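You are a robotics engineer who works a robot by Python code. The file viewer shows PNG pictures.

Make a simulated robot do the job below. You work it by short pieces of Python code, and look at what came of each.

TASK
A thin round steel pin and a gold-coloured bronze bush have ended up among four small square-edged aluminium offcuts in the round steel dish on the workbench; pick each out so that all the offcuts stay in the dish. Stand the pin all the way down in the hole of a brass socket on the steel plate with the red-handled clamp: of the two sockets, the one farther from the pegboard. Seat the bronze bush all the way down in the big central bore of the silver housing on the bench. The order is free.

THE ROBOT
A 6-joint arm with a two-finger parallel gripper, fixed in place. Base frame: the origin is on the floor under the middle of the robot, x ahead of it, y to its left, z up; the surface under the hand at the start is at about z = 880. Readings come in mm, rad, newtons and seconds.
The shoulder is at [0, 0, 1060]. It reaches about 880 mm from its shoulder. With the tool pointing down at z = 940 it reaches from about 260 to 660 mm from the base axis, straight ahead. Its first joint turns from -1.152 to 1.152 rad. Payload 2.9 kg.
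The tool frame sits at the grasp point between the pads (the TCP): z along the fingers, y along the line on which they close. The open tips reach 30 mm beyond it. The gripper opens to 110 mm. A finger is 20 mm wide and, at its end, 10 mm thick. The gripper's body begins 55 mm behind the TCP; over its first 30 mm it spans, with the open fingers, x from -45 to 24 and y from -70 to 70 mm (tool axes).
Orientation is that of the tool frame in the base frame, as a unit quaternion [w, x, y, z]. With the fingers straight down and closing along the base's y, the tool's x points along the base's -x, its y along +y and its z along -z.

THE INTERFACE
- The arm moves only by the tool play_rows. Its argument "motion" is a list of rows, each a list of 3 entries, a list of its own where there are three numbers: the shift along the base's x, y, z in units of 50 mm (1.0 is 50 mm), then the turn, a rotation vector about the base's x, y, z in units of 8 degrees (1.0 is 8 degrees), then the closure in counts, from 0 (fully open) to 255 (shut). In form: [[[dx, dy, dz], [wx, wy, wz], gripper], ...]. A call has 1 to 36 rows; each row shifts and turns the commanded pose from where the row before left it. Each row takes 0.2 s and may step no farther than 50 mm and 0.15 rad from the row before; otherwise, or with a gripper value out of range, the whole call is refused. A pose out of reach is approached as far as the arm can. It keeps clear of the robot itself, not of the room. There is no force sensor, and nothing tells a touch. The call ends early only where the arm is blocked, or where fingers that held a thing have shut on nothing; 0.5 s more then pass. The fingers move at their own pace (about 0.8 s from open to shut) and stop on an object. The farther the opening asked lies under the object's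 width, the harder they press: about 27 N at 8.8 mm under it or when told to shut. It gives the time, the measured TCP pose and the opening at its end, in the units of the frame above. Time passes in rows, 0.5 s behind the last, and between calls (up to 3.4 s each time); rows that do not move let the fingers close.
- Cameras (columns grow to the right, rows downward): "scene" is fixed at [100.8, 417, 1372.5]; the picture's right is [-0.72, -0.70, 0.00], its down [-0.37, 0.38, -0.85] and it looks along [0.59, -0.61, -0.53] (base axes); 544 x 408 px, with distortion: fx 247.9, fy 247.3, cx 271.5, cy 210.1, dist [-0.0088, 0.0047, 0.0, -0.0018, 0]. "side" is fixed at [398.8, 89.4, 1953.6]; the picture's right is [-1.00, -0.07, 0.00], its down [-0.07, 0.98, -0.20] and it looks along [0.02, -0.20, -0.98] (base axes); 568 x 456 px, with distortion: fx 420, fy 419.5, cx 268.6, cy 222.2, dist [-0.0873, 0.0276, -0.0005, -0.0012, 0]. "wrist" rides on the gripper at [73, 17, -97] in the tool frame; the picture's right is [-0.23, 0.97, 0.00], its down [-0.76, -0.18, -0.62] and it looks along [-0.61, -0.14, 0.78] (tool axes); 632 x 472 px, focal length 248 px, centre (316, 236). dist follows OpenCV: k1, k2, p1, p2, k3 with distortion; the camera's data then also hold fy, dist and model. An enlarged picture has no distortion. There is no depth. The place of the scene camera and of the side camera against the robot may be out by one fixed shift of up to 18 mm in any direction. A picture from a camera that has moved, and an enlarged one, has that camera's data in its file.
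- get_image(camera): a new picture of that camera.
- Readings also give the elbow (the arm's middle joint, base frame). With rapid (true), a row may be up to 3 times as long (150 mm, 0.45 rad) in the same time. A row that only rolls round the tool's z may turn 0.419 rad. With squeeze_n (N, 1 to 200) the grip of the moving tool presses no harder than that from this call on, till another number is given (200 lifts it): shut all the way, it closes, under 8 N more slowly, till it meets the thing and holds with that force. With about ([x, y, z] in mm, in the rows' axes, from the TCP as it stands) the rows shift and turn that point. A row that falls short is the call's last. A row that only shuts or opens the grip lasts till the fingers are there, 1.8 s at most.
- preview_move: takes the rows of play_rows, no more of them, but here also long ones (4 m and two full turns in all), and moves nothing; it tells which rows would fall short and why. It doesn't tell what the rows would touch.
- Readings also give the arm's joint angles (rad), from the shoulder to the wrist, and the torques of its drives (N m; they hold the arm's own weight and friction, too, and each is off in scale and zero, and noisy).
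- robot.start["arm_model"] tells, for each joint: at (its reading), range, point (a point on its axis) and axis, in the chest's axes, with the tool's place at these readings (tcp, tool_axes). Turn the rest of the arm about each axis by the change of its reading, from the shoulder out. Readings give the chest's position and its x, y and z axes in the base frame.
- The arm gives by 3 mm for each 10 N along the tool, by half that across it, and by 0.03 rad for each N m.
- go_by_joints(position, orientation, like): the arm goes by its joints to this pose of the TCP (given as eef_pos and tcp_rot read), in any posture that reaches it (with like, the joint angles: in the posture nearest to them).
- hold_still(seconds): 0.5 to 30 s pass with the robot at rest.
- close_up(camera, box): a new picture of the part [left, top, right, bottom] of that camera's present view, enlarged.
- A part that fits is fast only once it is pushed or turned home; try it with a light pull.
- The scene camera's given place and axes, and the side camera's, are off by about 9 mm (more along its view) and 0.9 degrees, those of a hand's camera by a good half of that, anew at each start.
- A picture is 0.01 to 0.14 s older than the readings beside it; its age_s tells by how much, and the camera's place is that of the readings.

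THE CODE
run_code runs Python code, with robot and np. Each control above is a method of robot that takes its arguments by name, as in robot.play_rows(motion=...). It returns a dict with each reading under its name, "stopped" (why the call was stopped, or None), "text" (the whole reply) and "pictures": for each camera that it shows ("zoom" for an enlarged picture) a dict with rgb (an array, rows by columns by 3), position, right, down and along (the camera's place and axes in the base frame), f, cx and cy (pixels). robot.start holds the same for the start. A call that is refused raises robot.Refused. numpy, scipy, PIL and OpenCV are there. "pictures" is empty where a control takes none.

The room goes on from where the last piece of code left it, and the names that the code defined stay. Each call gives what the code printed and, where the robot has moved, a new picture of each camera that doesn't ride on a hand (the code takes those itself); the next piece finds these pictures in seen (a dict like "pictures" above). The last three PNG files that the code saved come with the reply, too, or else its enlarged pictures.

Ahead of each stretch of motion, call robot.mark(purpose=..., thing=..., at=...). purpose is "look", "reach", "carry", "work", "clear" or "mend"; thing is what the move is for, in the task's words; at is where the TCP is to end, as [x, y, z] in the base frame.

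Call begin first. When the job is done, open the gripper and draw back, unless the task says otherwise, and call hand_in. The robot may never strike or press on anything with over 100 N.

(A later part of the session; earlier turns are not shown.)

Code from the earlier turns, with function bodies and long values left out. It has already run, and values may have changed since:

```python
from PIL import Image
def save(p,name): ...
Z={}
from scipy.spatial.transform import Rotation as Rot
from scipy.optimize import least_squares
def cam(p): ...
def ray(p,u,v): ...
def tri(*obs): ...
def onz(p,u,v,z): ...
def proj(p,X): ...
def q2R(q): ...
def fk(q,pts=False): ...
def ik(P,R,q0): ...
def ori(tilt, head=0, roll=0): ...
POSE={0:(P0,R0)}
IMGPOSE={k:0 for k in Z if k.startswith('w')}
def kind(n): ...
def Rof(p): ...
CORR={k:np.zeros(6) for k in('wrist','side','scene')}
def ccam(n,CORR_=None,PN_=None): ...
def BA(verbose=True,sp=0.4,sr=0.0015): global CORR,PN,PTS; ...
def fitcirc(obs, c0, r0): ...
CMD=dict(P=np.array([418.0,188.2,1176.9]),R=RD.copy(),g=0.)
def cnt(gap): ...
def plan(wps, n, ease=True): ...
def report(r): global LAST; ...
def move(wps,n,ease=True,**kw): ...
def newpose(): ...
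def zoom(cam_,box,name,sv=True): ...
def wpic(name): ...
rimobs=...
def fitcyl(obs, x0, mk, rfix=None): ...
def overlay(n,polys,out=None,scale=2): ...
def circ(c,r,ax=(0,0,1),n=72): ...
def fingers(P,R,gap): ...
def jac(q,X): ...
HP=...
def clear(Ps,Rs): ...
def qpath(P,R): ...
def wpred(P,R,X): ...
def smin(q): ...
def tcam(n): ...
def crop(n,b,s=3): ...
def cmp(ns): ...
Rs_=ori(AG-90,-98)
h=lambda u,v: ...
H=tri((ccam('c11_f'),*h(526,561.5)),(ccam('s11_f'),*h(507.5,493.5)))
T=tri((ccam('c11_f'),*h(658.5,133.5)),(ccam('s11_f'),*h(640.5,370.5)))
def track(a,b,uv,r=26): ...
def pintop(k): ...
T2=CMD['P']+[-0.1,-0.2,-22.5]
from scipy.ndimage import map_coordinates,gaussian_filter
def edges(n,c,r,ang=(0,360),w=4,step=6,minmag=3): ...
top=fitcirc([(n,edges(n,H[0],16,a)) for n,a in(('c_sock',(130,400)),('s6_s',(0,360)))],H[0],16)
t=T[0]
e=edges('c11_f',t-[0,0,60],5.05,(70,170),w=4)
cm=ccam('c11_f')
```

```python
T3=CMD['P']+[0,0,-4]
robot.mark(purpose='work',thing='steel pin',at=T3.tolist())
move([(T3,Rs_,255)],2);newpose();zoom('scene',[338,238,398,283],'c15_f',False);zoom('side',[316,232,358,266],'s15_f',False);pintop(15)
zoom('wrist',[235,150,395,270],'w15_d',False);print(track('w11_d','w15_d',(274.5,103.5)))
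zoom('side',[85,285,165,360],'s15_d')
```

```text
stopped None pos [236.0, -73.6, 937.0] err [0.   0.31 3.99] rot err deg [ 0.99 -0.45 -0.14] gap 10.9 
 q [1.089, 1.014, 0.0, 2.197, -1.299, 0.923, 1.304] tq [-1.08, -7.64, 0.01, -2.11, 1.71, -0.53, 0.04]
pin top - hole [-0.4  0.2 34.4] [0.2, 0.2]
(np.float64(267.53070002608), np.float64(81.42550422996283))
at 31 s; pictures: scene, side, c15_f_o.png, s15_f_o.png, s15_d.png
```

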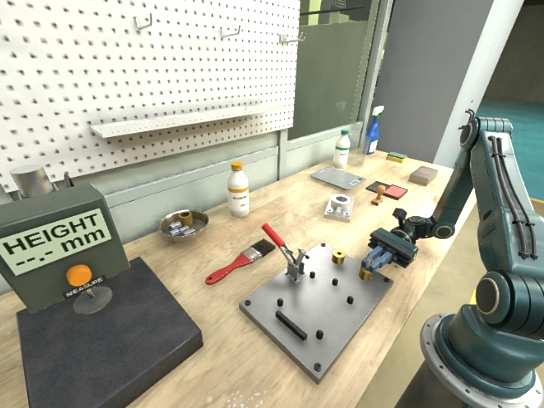

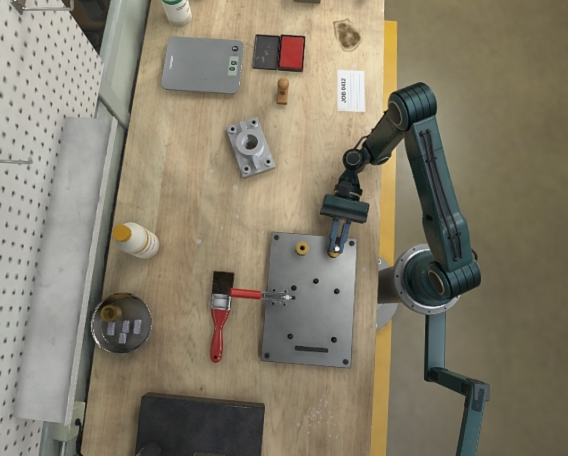

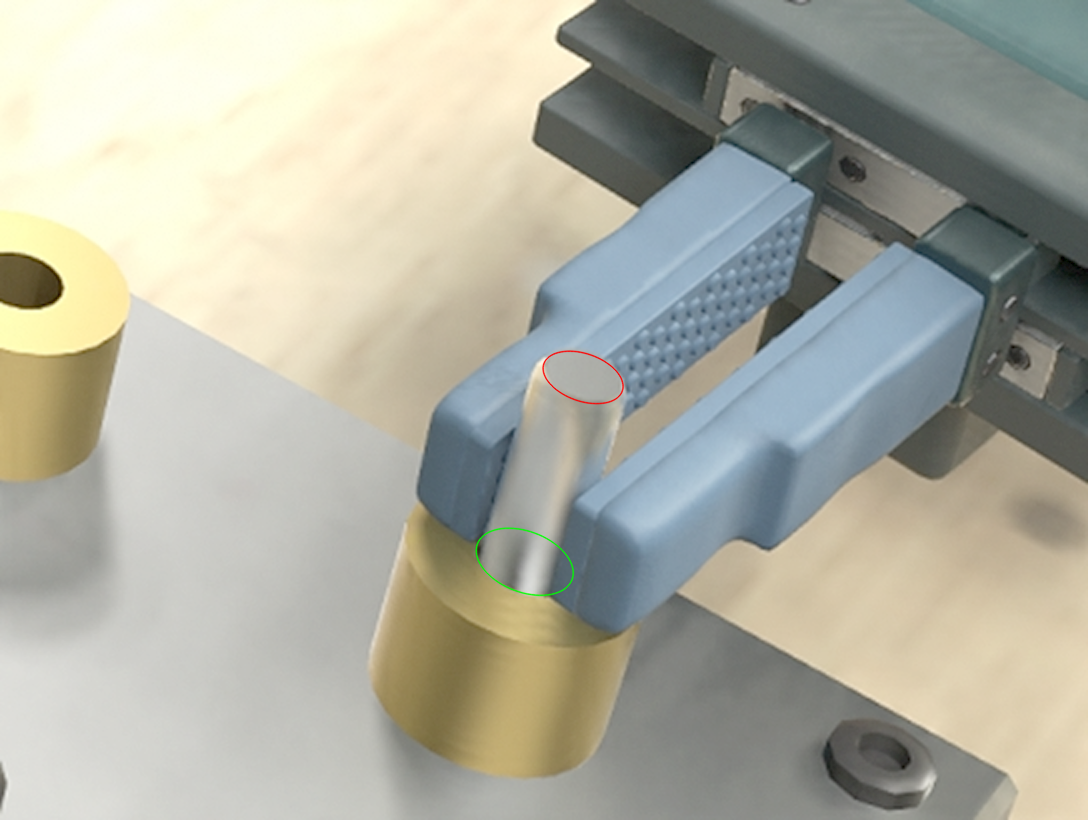

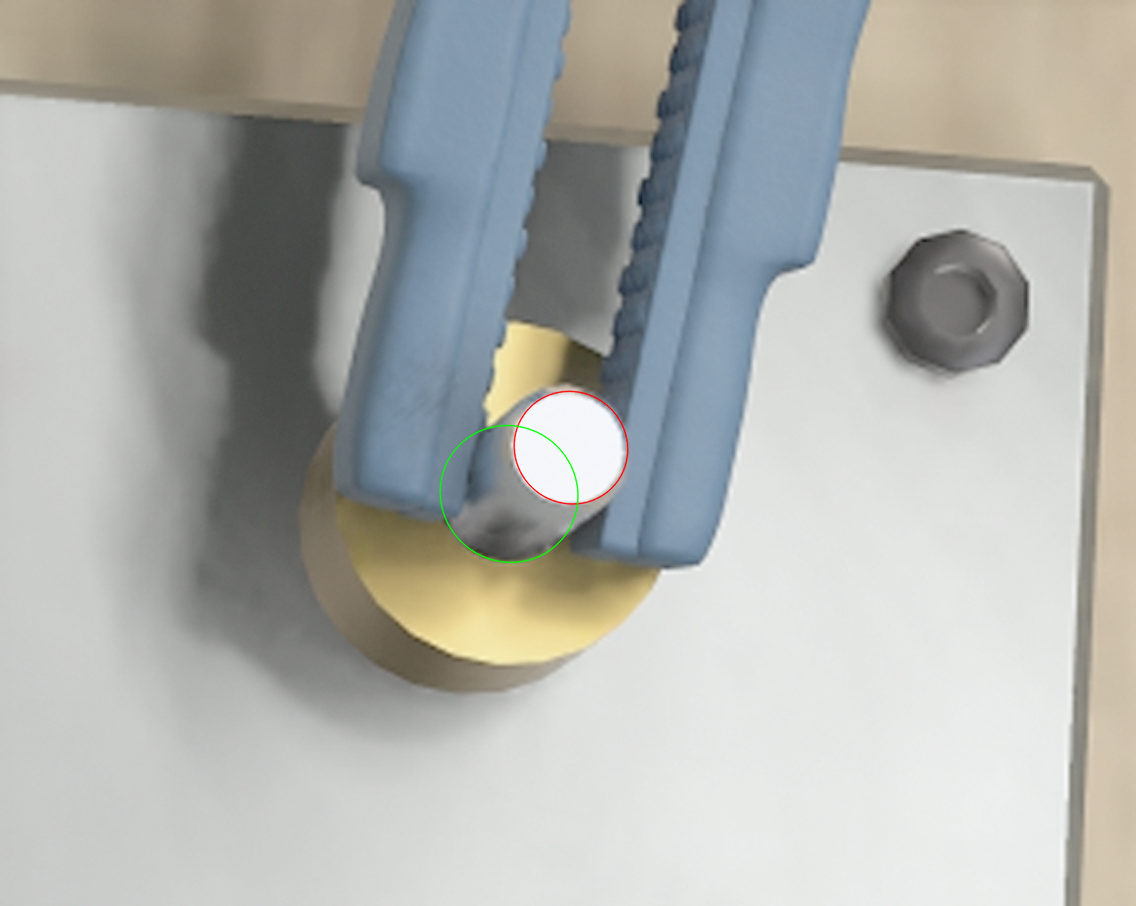

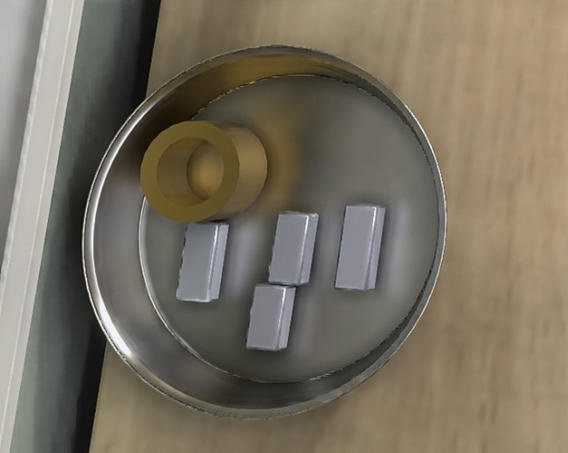

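```python
btobs=[('s_dish',[(142,172),(240,170),(195,121),(187,222)]),('c_dish',[(228,139),(317,126),(275,111),(268,156)]),('w5_d',[(439,222),(380,190.5),(400,269)])]
bt=fitcirc(btobs,[776,149,925],20);print('bushtop',bt,fitcirc(rimobs,[745,170,920],75))
B=bt[0][:3]
for a in(36,40,44):
  for hh in(-15,-20,-25):
    R=ori(a,hh);G=B+[0,0,-14]-R@[10,0,30];print(a,hh,G,*ik(G,R,[-.2,1.1,0,.7,.3,.5,.3]),ik(G+[0,0,25],R,[-.2,1.1,0,.7,.3,.5,.3])[0][3])
print(PTS['bore'])
for hh in(0,-10,-20,-35):
    R=ori(40,hh);G=PTS['bore']-R@[10,0,30];print(hh,*ik(G,R,[.6,.6,0,1.7,0,.1,0]))
```

```text
bushtop (array([776.592, 147.835, 924.213,  20.358]), np.float64(0.3040719127846872)) (array([743.903, 168.77 , 921.276,  75.127]), np.float64(0.9186265004045252))
36 -15 [767.374 150.305 940.362] [-0.313  1.404  0.     0.232  0.519  0.879  0.065] 3.1640954055238706 0.23759653779229872
36 -20 [767.624 151.099 940.362] [-0.329  1.401  0.     0.243  0.581  0.861  0.103] 9.228935304856103 0.24959778128955964
36 -25 [767.943 151.868 940.362] [-0.343  1.4    0.     0.253  0.636  0.845  0.145] 15.85345012731383 0.26009779945824446
40 -15 [765.365 150.843 939.623] [-0.322  1.291  0.     0.504  0.472  0.678  0.158] 2.4647839322743466e-13 0.457557224059577
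40 -20 [765.67  151.81  939.623] [-0.348  1.411  0.     0.245  0.629  0.801  0.085] 2.060994620138052 0.2515209764010126
40 -25 [766.058 152.747 939.623] [-0.362  1.41   0.     0.254  0.685  0.784  0.126] 9.524882421011567 0.26107191207578356
44 -15 [763.411 151.367 938.74 ] [-0.331  1.231  0.     0.668  0.463  0.517  0.209] 5.5832419661978256e-11 0.6473575414462375
44 -20 [763.769 152.502 938.74 ] [-0.357  1.303  0.     0.515  0.579  0.604  0.194] 1.7087564214220107e-13 0.47504265353382635
44 -25 [764.224 153.602 938.74 ] [-0.381  1.424  0.     0.254  0.73   0.72   0.114] 3.5710190729871987 0.2600248309317788
[ 472.518 -314.056  928.564]
0 [ 0.821  0.649  0.     1.831 -0.494  0.126 -0.621] 3.648293599652849e-13
-10 [ 0.764  0.613  0.     1.895 -0.365  0.023 -0.464] 1.8535571970972702e-13
-20 [ 0.694  0.588  0.     1.937 -0.219 -0.051 -0.28 ] 4.08879544861483e-13
-35 [ 0.575  0.575  0.     1.959  0.023 -0.091  0.029] 1.4667003075739924e-13
at 31 s; pictures: none, as the robot has not moved
```

```python
AB=44;Rb=ori(AB,-16);Gb=B+[0,0,-13.5]-Rb@[10,0,30];Ab=Gb+[-22,6,34]
CMD0=dict(CMD);CMD['P']=CMD['P']+[0,0,3.5];CMD['g']=cnt(49)
qa=np.array(LAST['joint angles']);qb,e=ik(Ab,Rb,[-.2,1.1,0,.7,.3,.5,.3]);print(qb,e)
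wp=[]
for s,p in((.04,[240,-78,985]),(.2,[310,-70,1030]),(.48,[470,-10,1070]),(.76,[635,95,1058])):
    Pm,Rm=fk(qa+(qb-qa)*s);wp.append((p,Rm,cnt(49)))
wp.append((Ab,Rb,cnt(49)))
HP[-1]=[0,0,30];HP=np.vstack([HP,[[x,y,30] for x in(-10,10) for y in(-36,36)]])
rows,P,R=plan(wp,24);cl=clear(P,R);print(cl,max(np.linalg.norm(r[0]) for r in rows),max(np.linalg.norm(r[1]) for r in rows))
tx=robot.preview_move(motion=[[[0,0,.07],[0,0,0],255]]+rows)['text'];print(tx);Q=qpath(P,R);print(Q.min(0),Q.max(0))
CMD.update(CMD0)
if 'every row' in tx and min(cl.values())>18:
    robot.mark(purpose='clear',thing='steel pin',at=[240,-78,985])
    r=robot.play_rows(motion=[[[0,0,.07],[0,0,0],255],[[0,0,0],[0,0,0],int(round(cnt(49)))]]+rows[:4])
    CMD.update(P=P[4],R=R[4].as_matrix(),g=cnt(49));report(r)
    if r['stopped'] is None:
        robot.mark(purpose='reach',thing='bronze bush',at=Gb.tolist())
        r=robot.play_rows(motion=rows[4:]);CMD.update(P=Ab,R=Rb);report(r)
    newpose();zoom('scene',[338,238,398,283],'c16_f',False);zoom('side',[316,232,358,266],'s16_f',False)
    Image.fromarray(np.hstack([Z['c16_f']['rgb'],Z['s16_f']['rgb'][:410]]).astype(np.uint8)).save('pin.png')
    zoom('wrist',[220,110,420,260],'w16_d');zoom('scene',[150,185,240,253],'c16_d')
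```

```text
[-0.357  1.105  0.     0.827  0.488  0.495  0.241] 3.6890529387569106e-13
{'handle': 57, 'clampb': 96, 'bottle': 65, 'shelf': 44, 'sockA': 27, 'gauge': 70} 0.7233969055654139 0.8814885019565277
every row is in reach
[-0.357  0.536  0.     0.827 -1.399  0.495  0.241  0.   ] [1.087 1.105 0.    2.209 0.488 1.127 1.677 0.   ]
stopped None pos [260.8, -78.7, 1009.2] err [ 2.37 -2.21  1.48] rot err deg [-0.37 -0.02 -0.14] gap 49.0 
 q [0.972, 0.714, 0.0, 2.14, -1.395, 0.976, 1.529] tq [-0.36, -10.23, -0.05, -1.42, -1.4, -0.16, 0.03]
stopped None pos [741.2, 157.7, 972.5] err [-0.27  0.1  -0.74] rot err deg [ 0.08 -0.17 -0.21] gap 49.0 
 q [-0.358, 1.108, 0.0, 0.824, 0.492, 0.492, 0.243] tq [-0.6, -18.28, -0.16, -5.74, 0.22, -0.88, 0.08]
at 37 s; pictures: scene, side, pin.png, w16_d.png, c16_d.png
```

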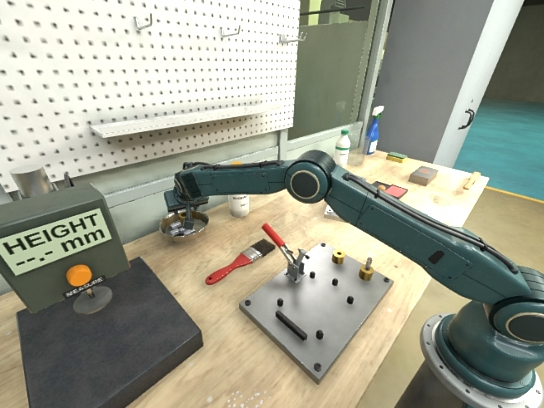

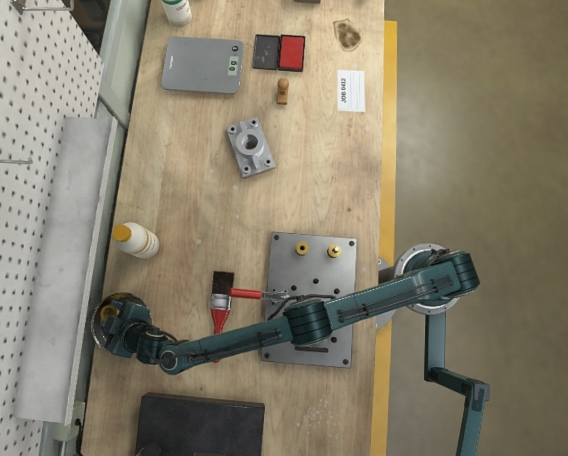

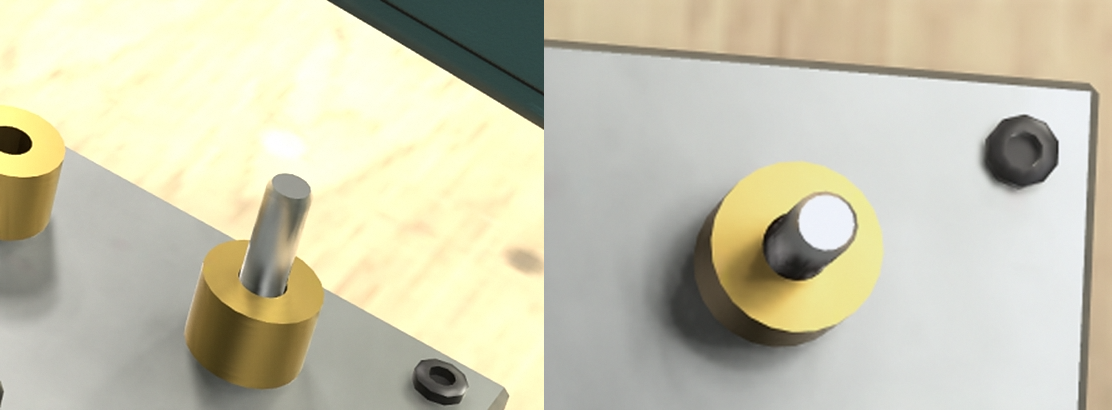

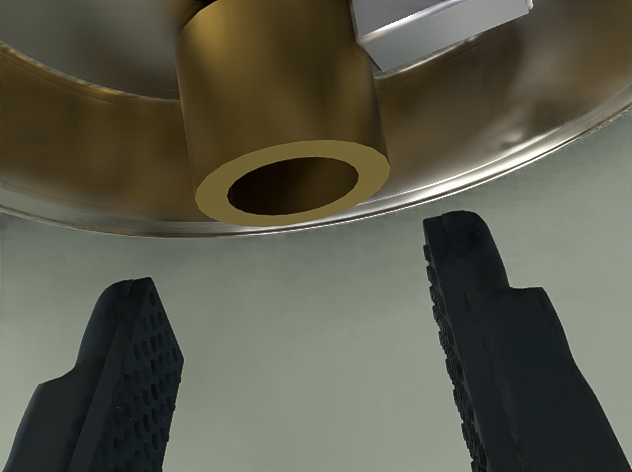

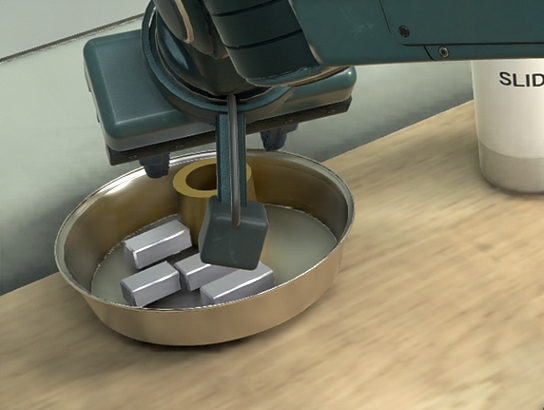

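```python
print('pin top',tri((ccam('c16_f'),290.5,186),(ccam('s16_f'),826-544,222.5))[0]-H[0])
ws={IMGPOSE[n]:n for n in Z if n[0]=='w'}
tp=np.array([POSE[k][1].T@(Z[n]['position']-POSE[k][0]) for k,n in ws.items()]);tR=Rot.from_matrix([POSE[k][1].T@Rof(Z[n]) for k,n in ws.items()]).mean().as_matrix();print(tp.mean(0),tp.std(0))
TC=np.r_[tp.mean(0)+tR@CORR['wrist'][:3],CORR['wrist'][3:]]
def fcam(n,x=None):
    x=TC if x is None else x;p=dict(Z[n]);p['position']=x[:3];p['right'],p['down'],p['along']=(tR@Rot.from_rotvec(x[3:6]).as_matrix()).T;return p
FO=[('w_fl',364,93,10,-110.1),('w_fl',437,228,-10,-110.1),('w_fr',110,93,10,110.1),('w_fr',109,260,-10,110.1),('w16_d',150,277,10,-49),('w16_d',185,360,-10,-49),('w16_d',423,219,10,49),('w7_d',190,313,10,-30),('w7_d',228,416,-10,-30),('w7_d',404,267,10,30),('w8_d',220,168,10,-20.5),('w8_d',371,137,10,20.5),('w10_d',337,143,10,10.8)]
def ff(x): return np.concatenate([proj(fcam(n,x),[a*x[7],g/2+np.sign(g)*x[6],30])-(u,v) for n,u,v,a,g in FO]+[(x[3:6]-TC[3:])/.002,(x[:3]-TC[:3])/1.5,[(x[6]-.5)/.3,(x[7]-1)/.03]])
s=least_squares(ff,np.r_[TC,.5,1]);print(TC,s.x,s.fun.round(1));TC2=s.x[:6]
def wcam(n,P=None,R=None):
    if P is None: P,R=POSE[IMGPOSE[n]]
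    p=fcam(n,TC2);p['position']=P+R@p['position']
    for k in('right','down','along'): p[k]=R@p[k]
    return p
def mono(c,pts,r,c0):
    s=least_squares(lambda x:[np.linalg.norm(onz(c,*p,x[2])[:2]-x[:2])-r for p in pts],c0,x_scale=1,diff_step=1e-6);return s.x,np.std(s.fun)
pts=[(194,200),(390,168),(315,140),(270,227),(240,156.5),(350,209)]
print(mono(ccam('w16_d'),pts,20.35,B),mono(wcam('w16_d'),pts,20.35,B),B)
print(fitcirc(btobs+[('w16_d',pts)],B,20.3))
```

```text
pin top [ 0.1  0.1 34.9]
[ 72.804  16.792 -97.379] [1.031 0.819 0.827]
[ 72.587  17.505 -96.884   0.009   0.001   0.001] [ 73.174  18.341 -97.434   0.009   0.002  -0.002   0.878   0.988] [-0.1  0.1  0.4 -1.2 -0.  -0.3  0.1 -2.   0.4 -1.1 -0.9  0.7  0.3 -0.2 -0.1 -0.7 -0.2  4.2 -0.7  0.7  1.   0.2 -0.5 -0.1  0.3  0.9 -0.2  0.5 -1.6
  0.4  0.6 -0.4  1.3 -0.4]
(array([773.964, 148.206, 926.626]), np.float64(0.11408811573907966)) (array([772.313, 150.235, 925.603]), np.float64(0.0966471290604489)) [776.592 147.835 924.213]
(array([775.601, 147.612, 925.549,  20.485]), np.float64(1.544075700538475))
at 37 s; pictures: none, as the robot has not moved
```

```python
B2=np.array([774.4,149.6,925.8]);Gb=B2+[0,0,-15]-Rb@[10,0,30]
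robot.mark(purpose='reach',thing='bronze bush',at=Gb.tolist())
move([(Gb,Rb,cnt(49))],5);newpose();zoom('wrist',[220,110,420,260],'w17_d');zoom('side',[85,285,165,360],'s17_d')
```

```text
stopped None pos [762.2, 154.1, 939.0] err [ 0.92  0.74 -0.33] rot err deg [-0.03 -0.16 -0.25] gap 49.0 
 q [-0.34, 1.243, 0.0, 0.646, 0.49, 0.531, 0.215] tq [-0.24, -19.62, -0.12, -5.83, 0.17, -0.92, 0.07]
at 39 s; pictures: scene, side, w17_d.png, s17_d.png
```

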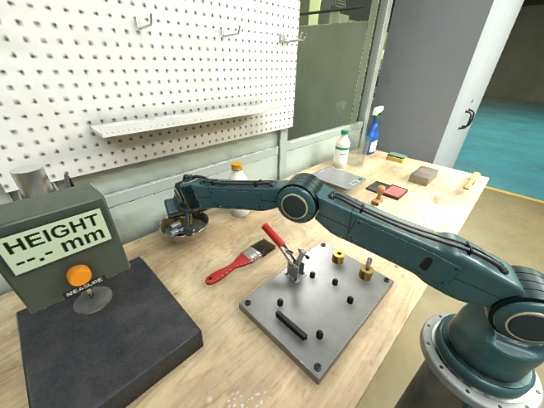

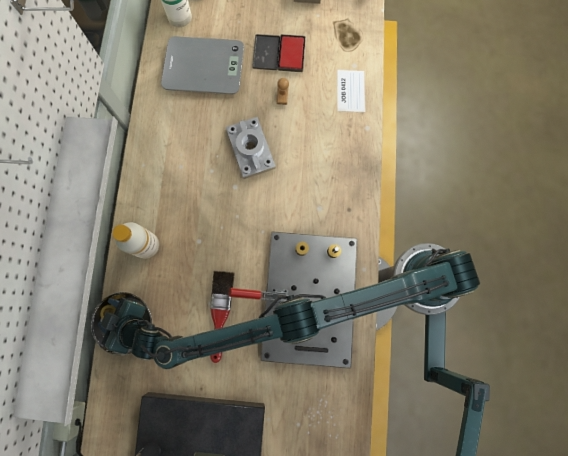

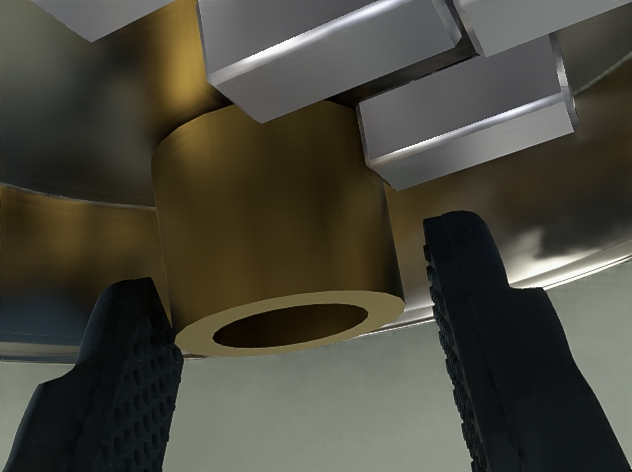

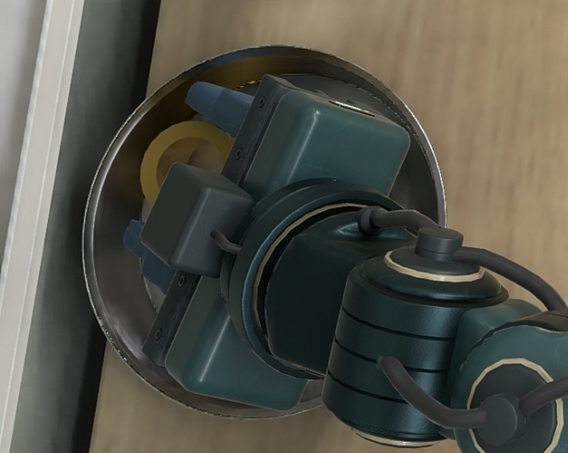

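```python
pts=[(175,340),(405,305),(330,290.5),(240,356),(240,305),(340,341)]
m=mono(wcam('w17_d'),pts,20.4,B);P,R=POSE[17];print(m,P+R@[10,0,30],R.T@(m[0]-P))
G2=Gb+[-0.3,-0.9,0]
robot.mark(purpose='reach',thing='bronze bush',at=G2.tolist())
r=robot.play_rows(motion=[[((G2-Gb)/50).tolist(),[0,0,0],int(round(cnt(49)))],[[0,0,0],[0,0,0],255]]);CMD.update(P=G2,g=255);report(r)
newpose();zoom('wrist',[220,110,420,260],'w18_d')
if 36<LAST['finger_gap']<42:
    L1=G2+[-14,0,45]
    robot.mark(purpose='carry',thing='bronze bush',at=L1.tolist())
    move([(G2+[-2,-0.7,18],Rb,255),(L1,Rb,255)],6);newpose();zoom('wrist',[220,110,420,260],'w19_d');zoom('scene',[150,185,240,253],'c19_d')
```

```text
(array([773.939, 149.883, 925.547]), np.float64(0.07122823629686091)) [775.379 150.265 910.511] [ 0.44  -0.766 18.325]
stopped None pos [762.0, 150.8, 937.6] err [ 1.02 -1.66 -1.73] rot err deg [ 0.02 -0.38  0.16] gap 40.4 
 q [-0.337, 1.234, 0.0, 0.663, 0.48, 0.52, 0.215] tq [-0.04, -19.23, -0.15, -5.91, 0.12, -0.79, 0.06]
stopped None pos [748.4, 151.6, 984.7] err [ 1.42 -0.86  0.37] rot err deg [ 0.1  -0.13  0.06] gap 39.9 
 q [-0.344, 1.112, 0.0, 0.775, 0.489, 0.531, 0.213] tq [-0.52, -19.78, -0.07, -6.99, 0.25, -1.03, 0.01]
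at 41 s; pictures: scene, side, w18_d.png, w19_d.png, c19_d.png
```

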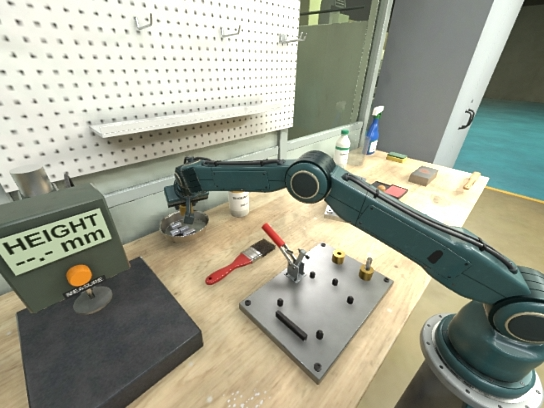

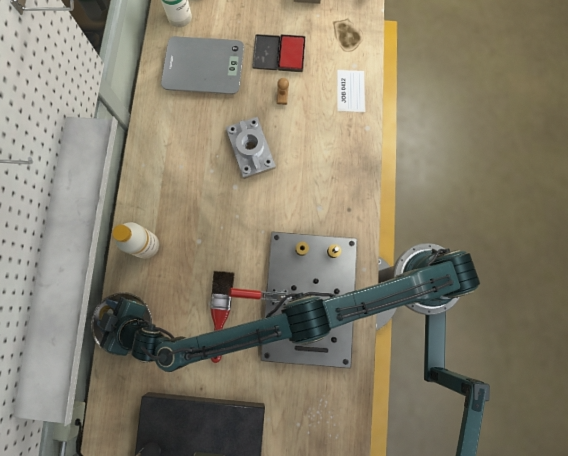

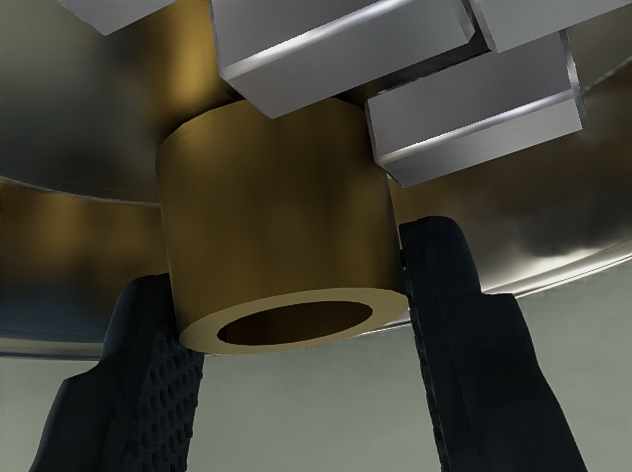

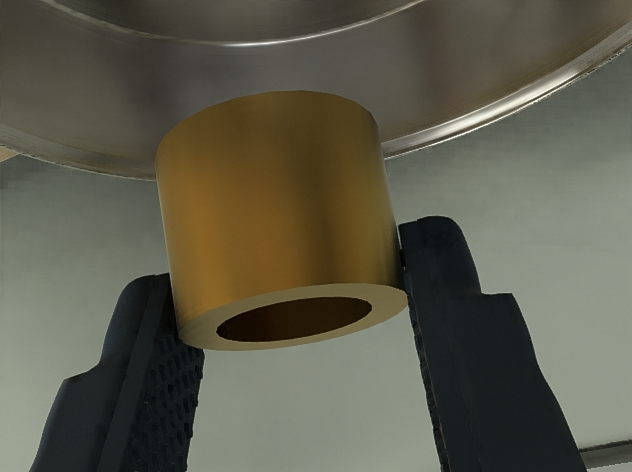

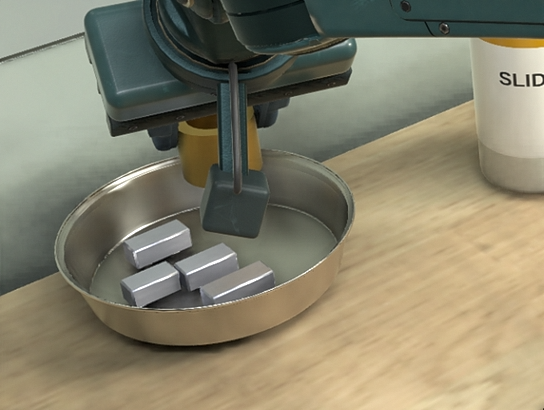

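```python
zoom('wrist',[220,110,420,260],'w19_e',False);tr=np.array(track('w19_d','w19_e',(350,308)))-(350,308);print(tr)
pts=[(178,335),(408,298),(335,283.5),(245,351)]
m=mono(wcam('w19_d'),pts,20.4,B+[-14,0,45]);P,R=POSE[19];TB=R.T@(m[0]-P);print(m,TB)
TB=np.array([0.3,0,19.7])
T1=PTS['bore']+[0,0,32+14]-Rb@TB
wp=[([650,105,1042],Rb,255),([565,-60,1052],Rb,255),([485,-255,1022],Rb,255),(T1,Rb,255)]
HP0=HP.copy();HP=np.vstack([HP0,[TB+Rb.T@[x,y,-33] for x in(-20,20) for y in(-20,20)]])
rows,P,R=plan(wp,26);cl=clear(P,R);print(T1,cl,max(np.linalg.norm(r[0]) for r in rows))
tx=robot.preview_move(motion=rows)['text'];print(tx)
if 'every row' in tx and min(cl.values())>15 and np.abs(tr).max()<1:
    robot.mark(purpose='carry',thing='bronze bush',at=(T1-[0,0,30]).tolist())
    move(wp,26);newpose();wpic('w20');zoom('wrist',[220,110,420,260],'w20_d',False);print(np.array(track('w19_d','w20_d',(350,308)))-(350,308))
    zoom('scene',[310,175,370,220],'c20_f');zoom('side',[220,112,286,165],'s20_f')
```

```text
[0.   0.01]
(array([760.483, 148.083, 970.277]), np.float64(0.0509751349560986)) [ 0.999 -0.096 19.115]
[ 459.571 -310.344  988.943] {'handle': 23, 'clampb': 102, 'bottle': 54, 'shelf': 79, 'sockA': 131, 'gauge': 74} 0.5573832115222117
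every row is in reach
stopped None pos [460.5, -311.4, 988.6] err [ 0.93 -1.06 -0.34] rot err deg [ 0.1  -0.13  0.06] gap 39.9 
 q [0.744, 0.536, 0.0, 1.951, -0.321, -0.058, -0.365] tq [-0.21, -13.24, -0.03, -5.44, -0.76, -1.15, -0.01]
cam in tool [ 74.219  17.545 -96.93 ] [-27.494 -34.506  98.773]
[-0.213 -0.29 ]
at 47 s; pictures: scene, side, w20.png, c20_f.png, s20_f.png
```

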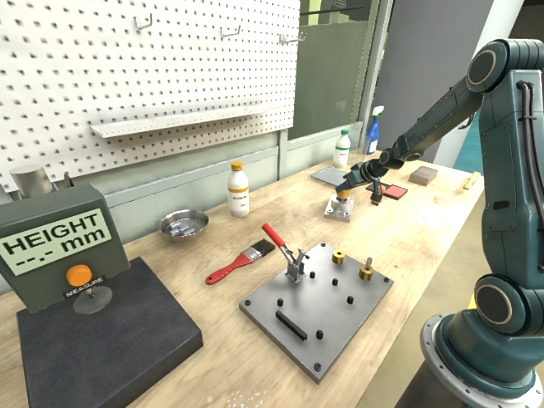

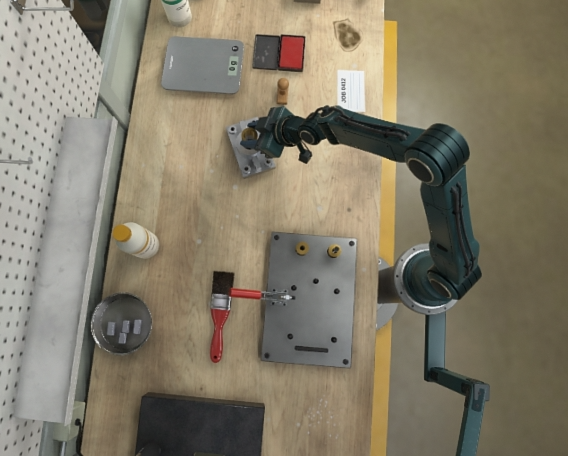

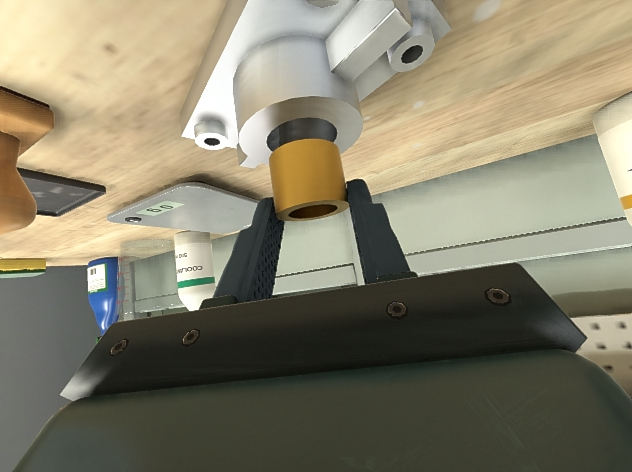

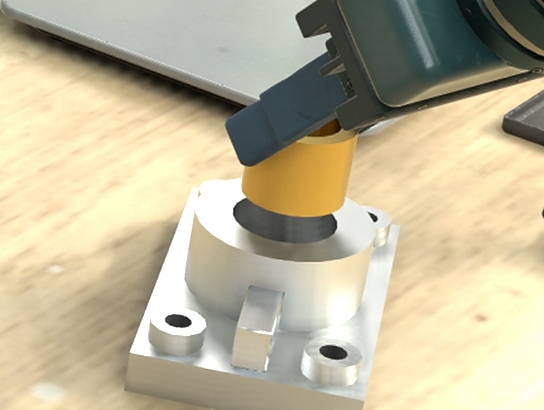

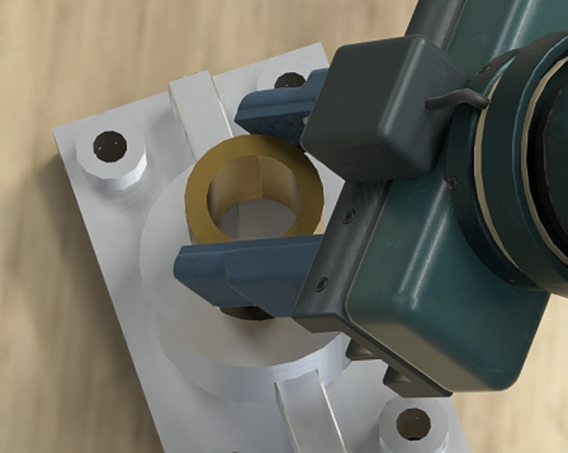

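```python
zoom('wrist',[205,85,395,227],'w20_f',False)
def shiftcam(n,t):
    c=ccam(n)
    if n[0]=='w': c['position']=c['position']+t
    return c
def ring(c,r,ax,ang):
    ax=ax/np.linalg.norm(ax);u=np.array([1,0,0])-ax*ax[0];u/=np.linalg.norm(u);v=np.cross(ax,u);t=np.radians(ang)[:,None]
    return c+r*(u*np.cos(t)+v*np.sin(t))
def findedge(n,p,nn,w,minmag=2.5):
    if '_g' not in Z[n]: Z[n]['_g']=gaussian_filter(Z[n]['rgb'].astype(float),(0.7,0.7,0))
    im=Z[n]['_g'];s=np.arange(-w,w+.01,.1);q=p+s[:,None]*nn
    if q.min()<2 or q[:,0].max()>im.shape[1]-3 or q[:,1].max()>im.shape[0]-3: return None
    sm=lambda q:np.stack([map_coordinates(im[...,k],q[:,::-1].T,order=1) for k in range(3)],1)
    g=np.linalg.norm(sm(q+.75*nn)-sm(q-.75*nn),axis=1)/1.5;i=g.argmax()
    return q[i] if 0<i<len(s)-1 and g[i]>minmag else None
def modelfit(model,x0,sig,ws=(9,5,3,2)):
    x=np.array(x0,float)
    def P_(x):
        o=[]
        for n,cm,c,r,ax,ang in model(x):
            p=proj(cm,ring(c,r,ax,ang));t=proj(cm,ring(c,r,ax,ang+.1))-p;t/=np.linalg.norm(t,axis=1)[:,None];o+=[(n,a,np.array([b[1],-b[0]])) for a,b in zip(p,t)]
        return o
    for w in ws:
        o=P_(x);E=[findedge(n,p,nn,w) for n,p,nn in o];ok=[i for i,e in enumerate(E) if e is not None]
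        def f(d):
            o=P_(x0+d);return np.r_[[(o[i][1]-E[i])@o[i][2] for i in ok],d/sig]
        s=least_squares(f,x-x0,loss='cauchy',f_scale=max(.6,w/3));x=x0+s.x
    print('n',len(ok),len(E),'med',np.median(np.abs(s.fun[:len(ok)])))
    return x
UP=np.array([0,0,1.]);A=lambda a,b,s=6:np.arange(a,b+.1,s)
def mk(k):
  def model(x):
    bo=x[:3];tp_=x[3:6];ax=np.array([x[6],x[7],1]);rb,ro,Ro,Ri,hb=x[8:13];w=f'w{k}_f';c=f'c{k}_f';s=f's{k}_f';W=shiftcam(w,x[13:16]);C=ccam(c);S=ccam(s);bt_=tp_-hb*ax
    return [(n,ccam(n),bo,rb,UP,A(0,354)) for n in('s_hous','c_hous')]+[(w,W,bo,rb,UP,A(90,240)),(w,W,bo,ro,UP,A(50,280)),(c,C,bo,rb,UP,A(40,200)),
      (w,W,tp_,Ri,ax,A(0,354)),(w,W,tp_,Ro,ax,A(100,230)),(w,W,tp_,Ro,ax,A(-60,40)),(w,W,bt_,Ro,ax,A(90,230)),(c,C,bt_,Ro,ax,A(30,200)),(s,S,tp_,Ri,ax,A(150,390)),(s,S,tp_,Ro,ax,A(160,380))]
  return model
x0=np.r_[PTS['bore'],PTS['bore']+[0,0,45],0,0,20.8,35.5,20.35,13.5,32,0,0,0];sig=np.r_[[5]*6,.03,.03,1,2,1,1,2,3,3,3]
def show(k,x):
    print('bore',x[:3],'top-bore',x[3:6]-x[:3],'bottom-bore',x[3:6]-x[12]*np.array([x[6],x[7],1])-x[:3],'tilt deg',np.degrees(x[6:8]),'dims',x[8:13],'wshift',x[13:])
    for n in(f'w{k}_f',f'c{k}_f',f's{k}_f'):
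        overlay(n,[(ring(c,r,ax,ang)-(x[13:16] if n[0]=='w' else 0),(255,0,0)) for m,cm,c,r,ax,ang in mk(k)(x) if m==n])
X20=modelfit(mk(20),x0,sig,(12,9,5,3,2));show(20,X20)
```

```text
n 435 442 med 0.18728147254213542
bore [ 472.644 -314.127  928.818] top-bore [-1.463 -0.037 44.13 ] bottom-bore [-1.471  0.156 12.115] tilt deg [ 0.015 -0.344] dims [20.802 35.707 20.36  13.83  32.014] wshift [-1.569  0.705  0.231]
at 47 s; pictures: w20_f_o.png, c20_f_o.png, s20_f_o.png
```

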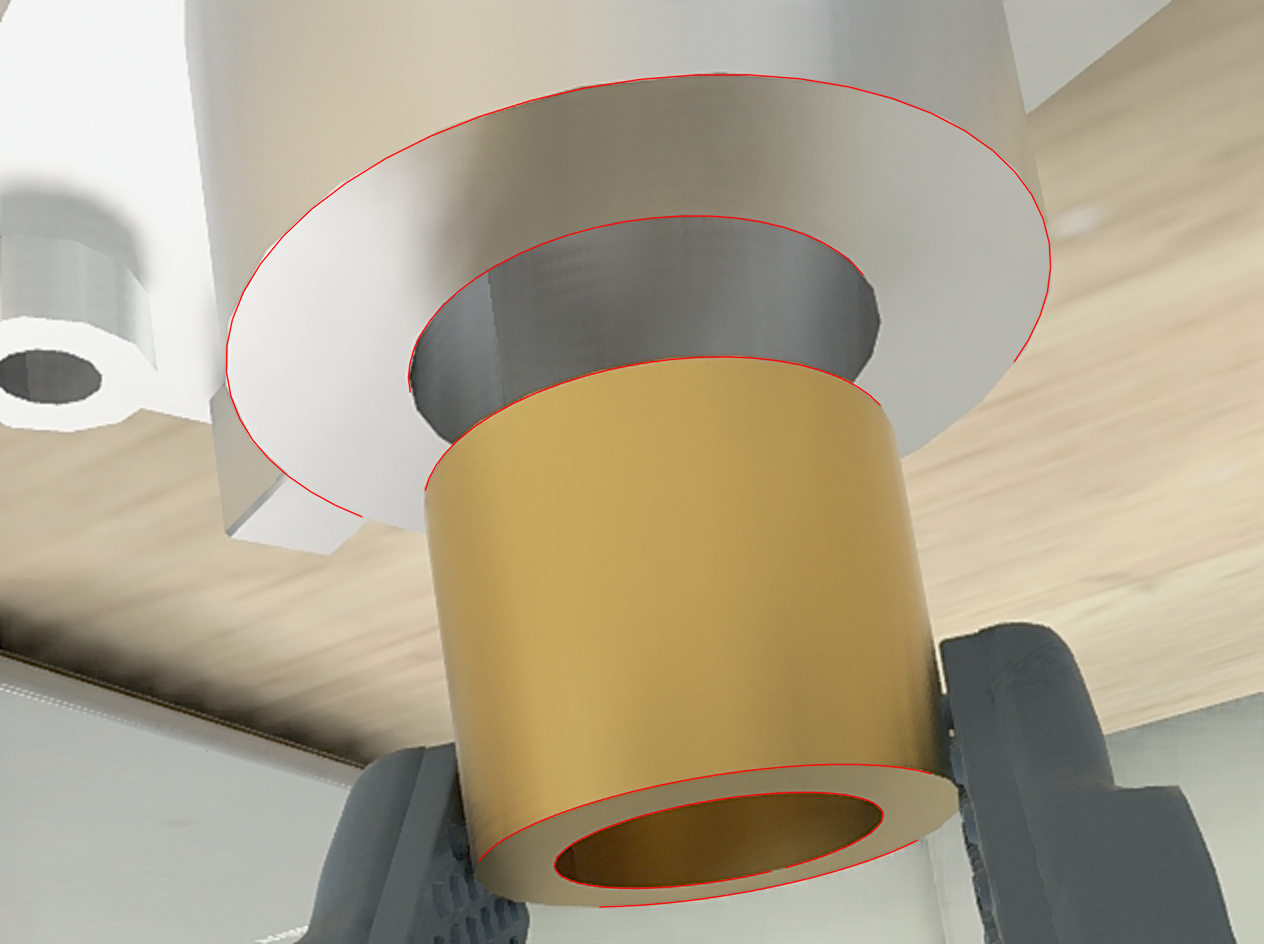

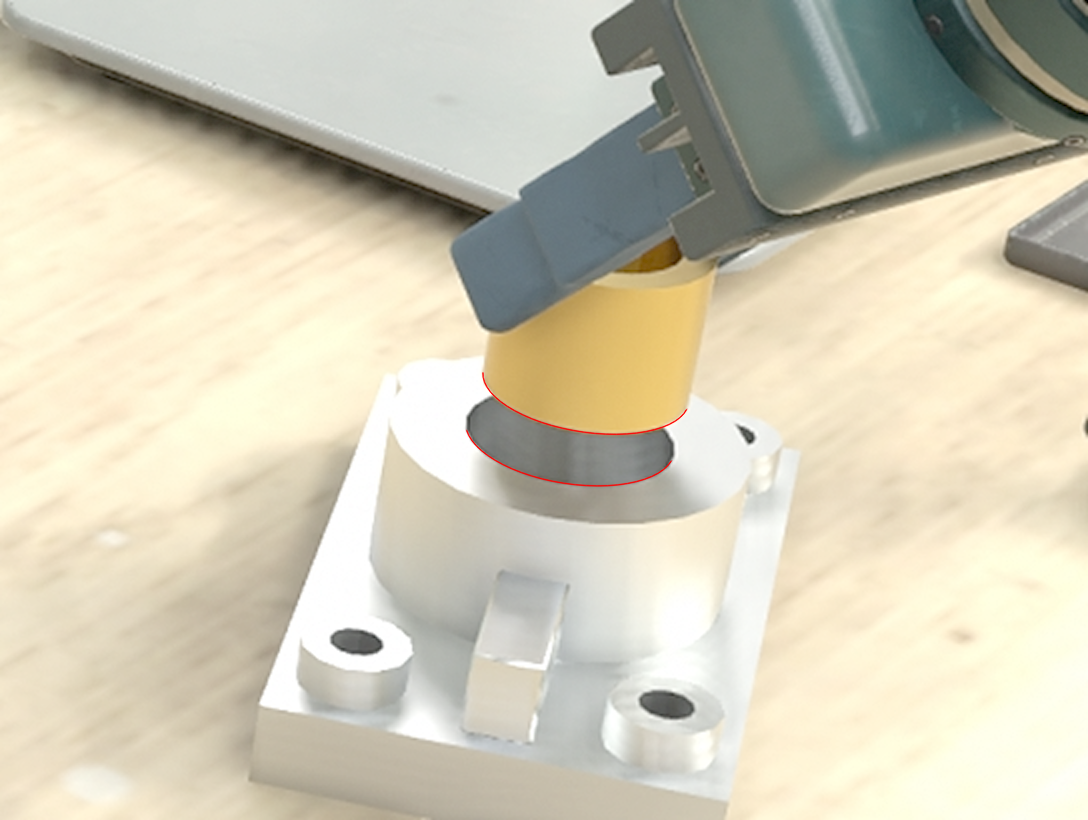

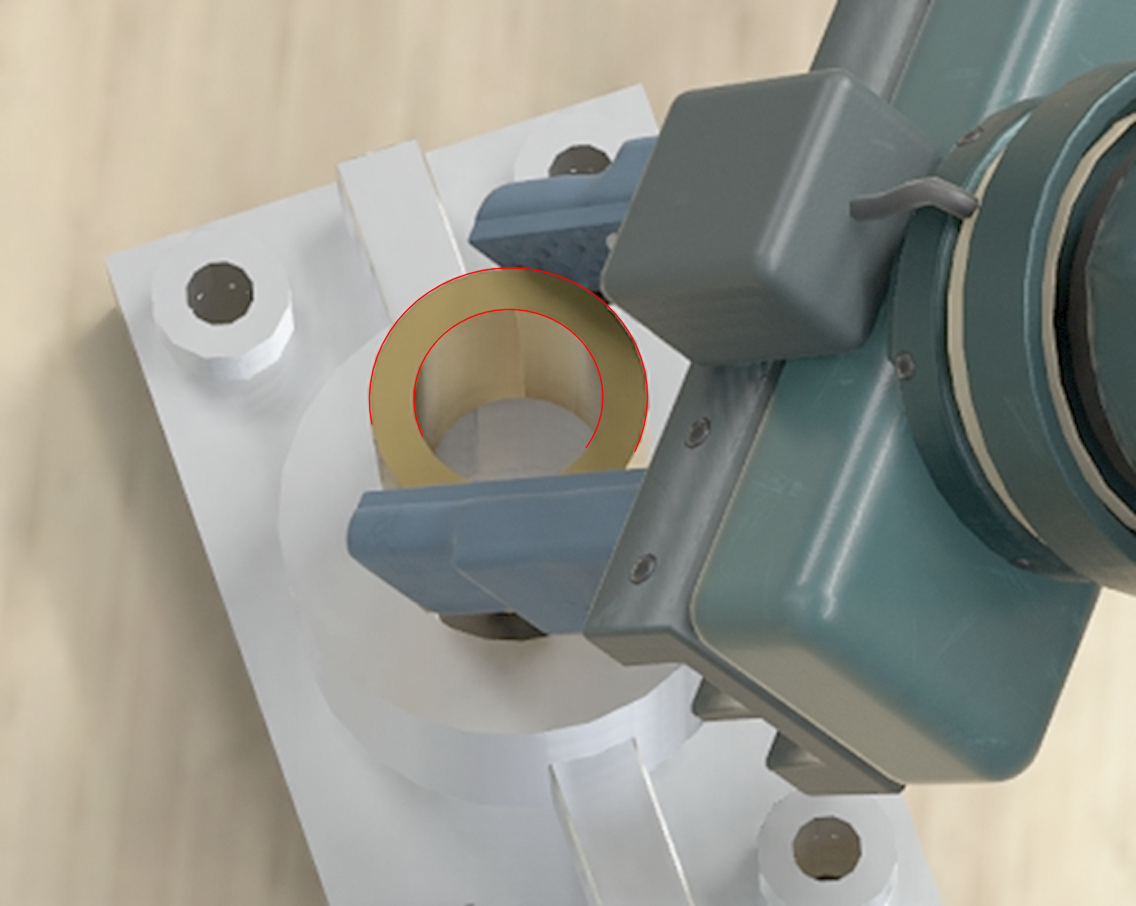

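```python
bo=X20[:3]
xs=modelfit(lambda x:[('s_hous',ccam('s_hous'),bo-[0,0,x[0]],x[1],UP,A(170,370))],np.array([32,14.]),np.array([10,3.]));print('bore depth, inner radius',xs)
T2=CMD['P']+[1.45,-0.15,-10]
robot.mark(purpose='carry',thing='bronze bush',at=(T2-[0,0,18]).tolist())
move([(T2,Rb,255)],3)
def meas(Xp,d):
    k=newpose();zoom('wrist',[205,85,395,227],f'w{k}_f',False);zoom('scene',[310,175,370,220],f'c{k}_f',False);zoom('side',[220,112,286,165],f's{k}_f',False)
    x0=Xp.copy();x0[3:6]+=d;sg=sig.copy();sg[8:13]=.03;sg[:3]=.1
    X=modelfit(mk(k),x0,sg,(5,4,2,1.5));show(k,X);return X
X21=meas(X20,[1.45,-.15,-10])
```

```text
n 32 34 med 0.08670650513165937
bore depth, inner radius [31.964 13.801]
stopped None pos [462.3, -310.4, 979.4] err [1.28 0.09 0.46] rot err deg [ 0.1  -0.13  0.06] gap 39.9 
 q [0.74, 0.559, 0.0, 1.951, -0.318, -0.079, -0.368] tq [-0.2, -13.36, -0.04, -5.05, -0.7, -1.15, -0.02]
n 434 442 med 0.1943482617063537
bore [ 472.635 -314.27   928.781] top-bore [ 0.478 -0.584 35.021] bottom-bore [ 0.411 -0.44   3.007] tilt deg [ 0.119 -0.258] dims [20.803 35.72  20.419 13.835 32.015] wshift [-1.943  1.669  0.531]
at 48 s; pictures: scene, side, w21_f_o.png, c21_f_o.png, s21_f_o.png
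```

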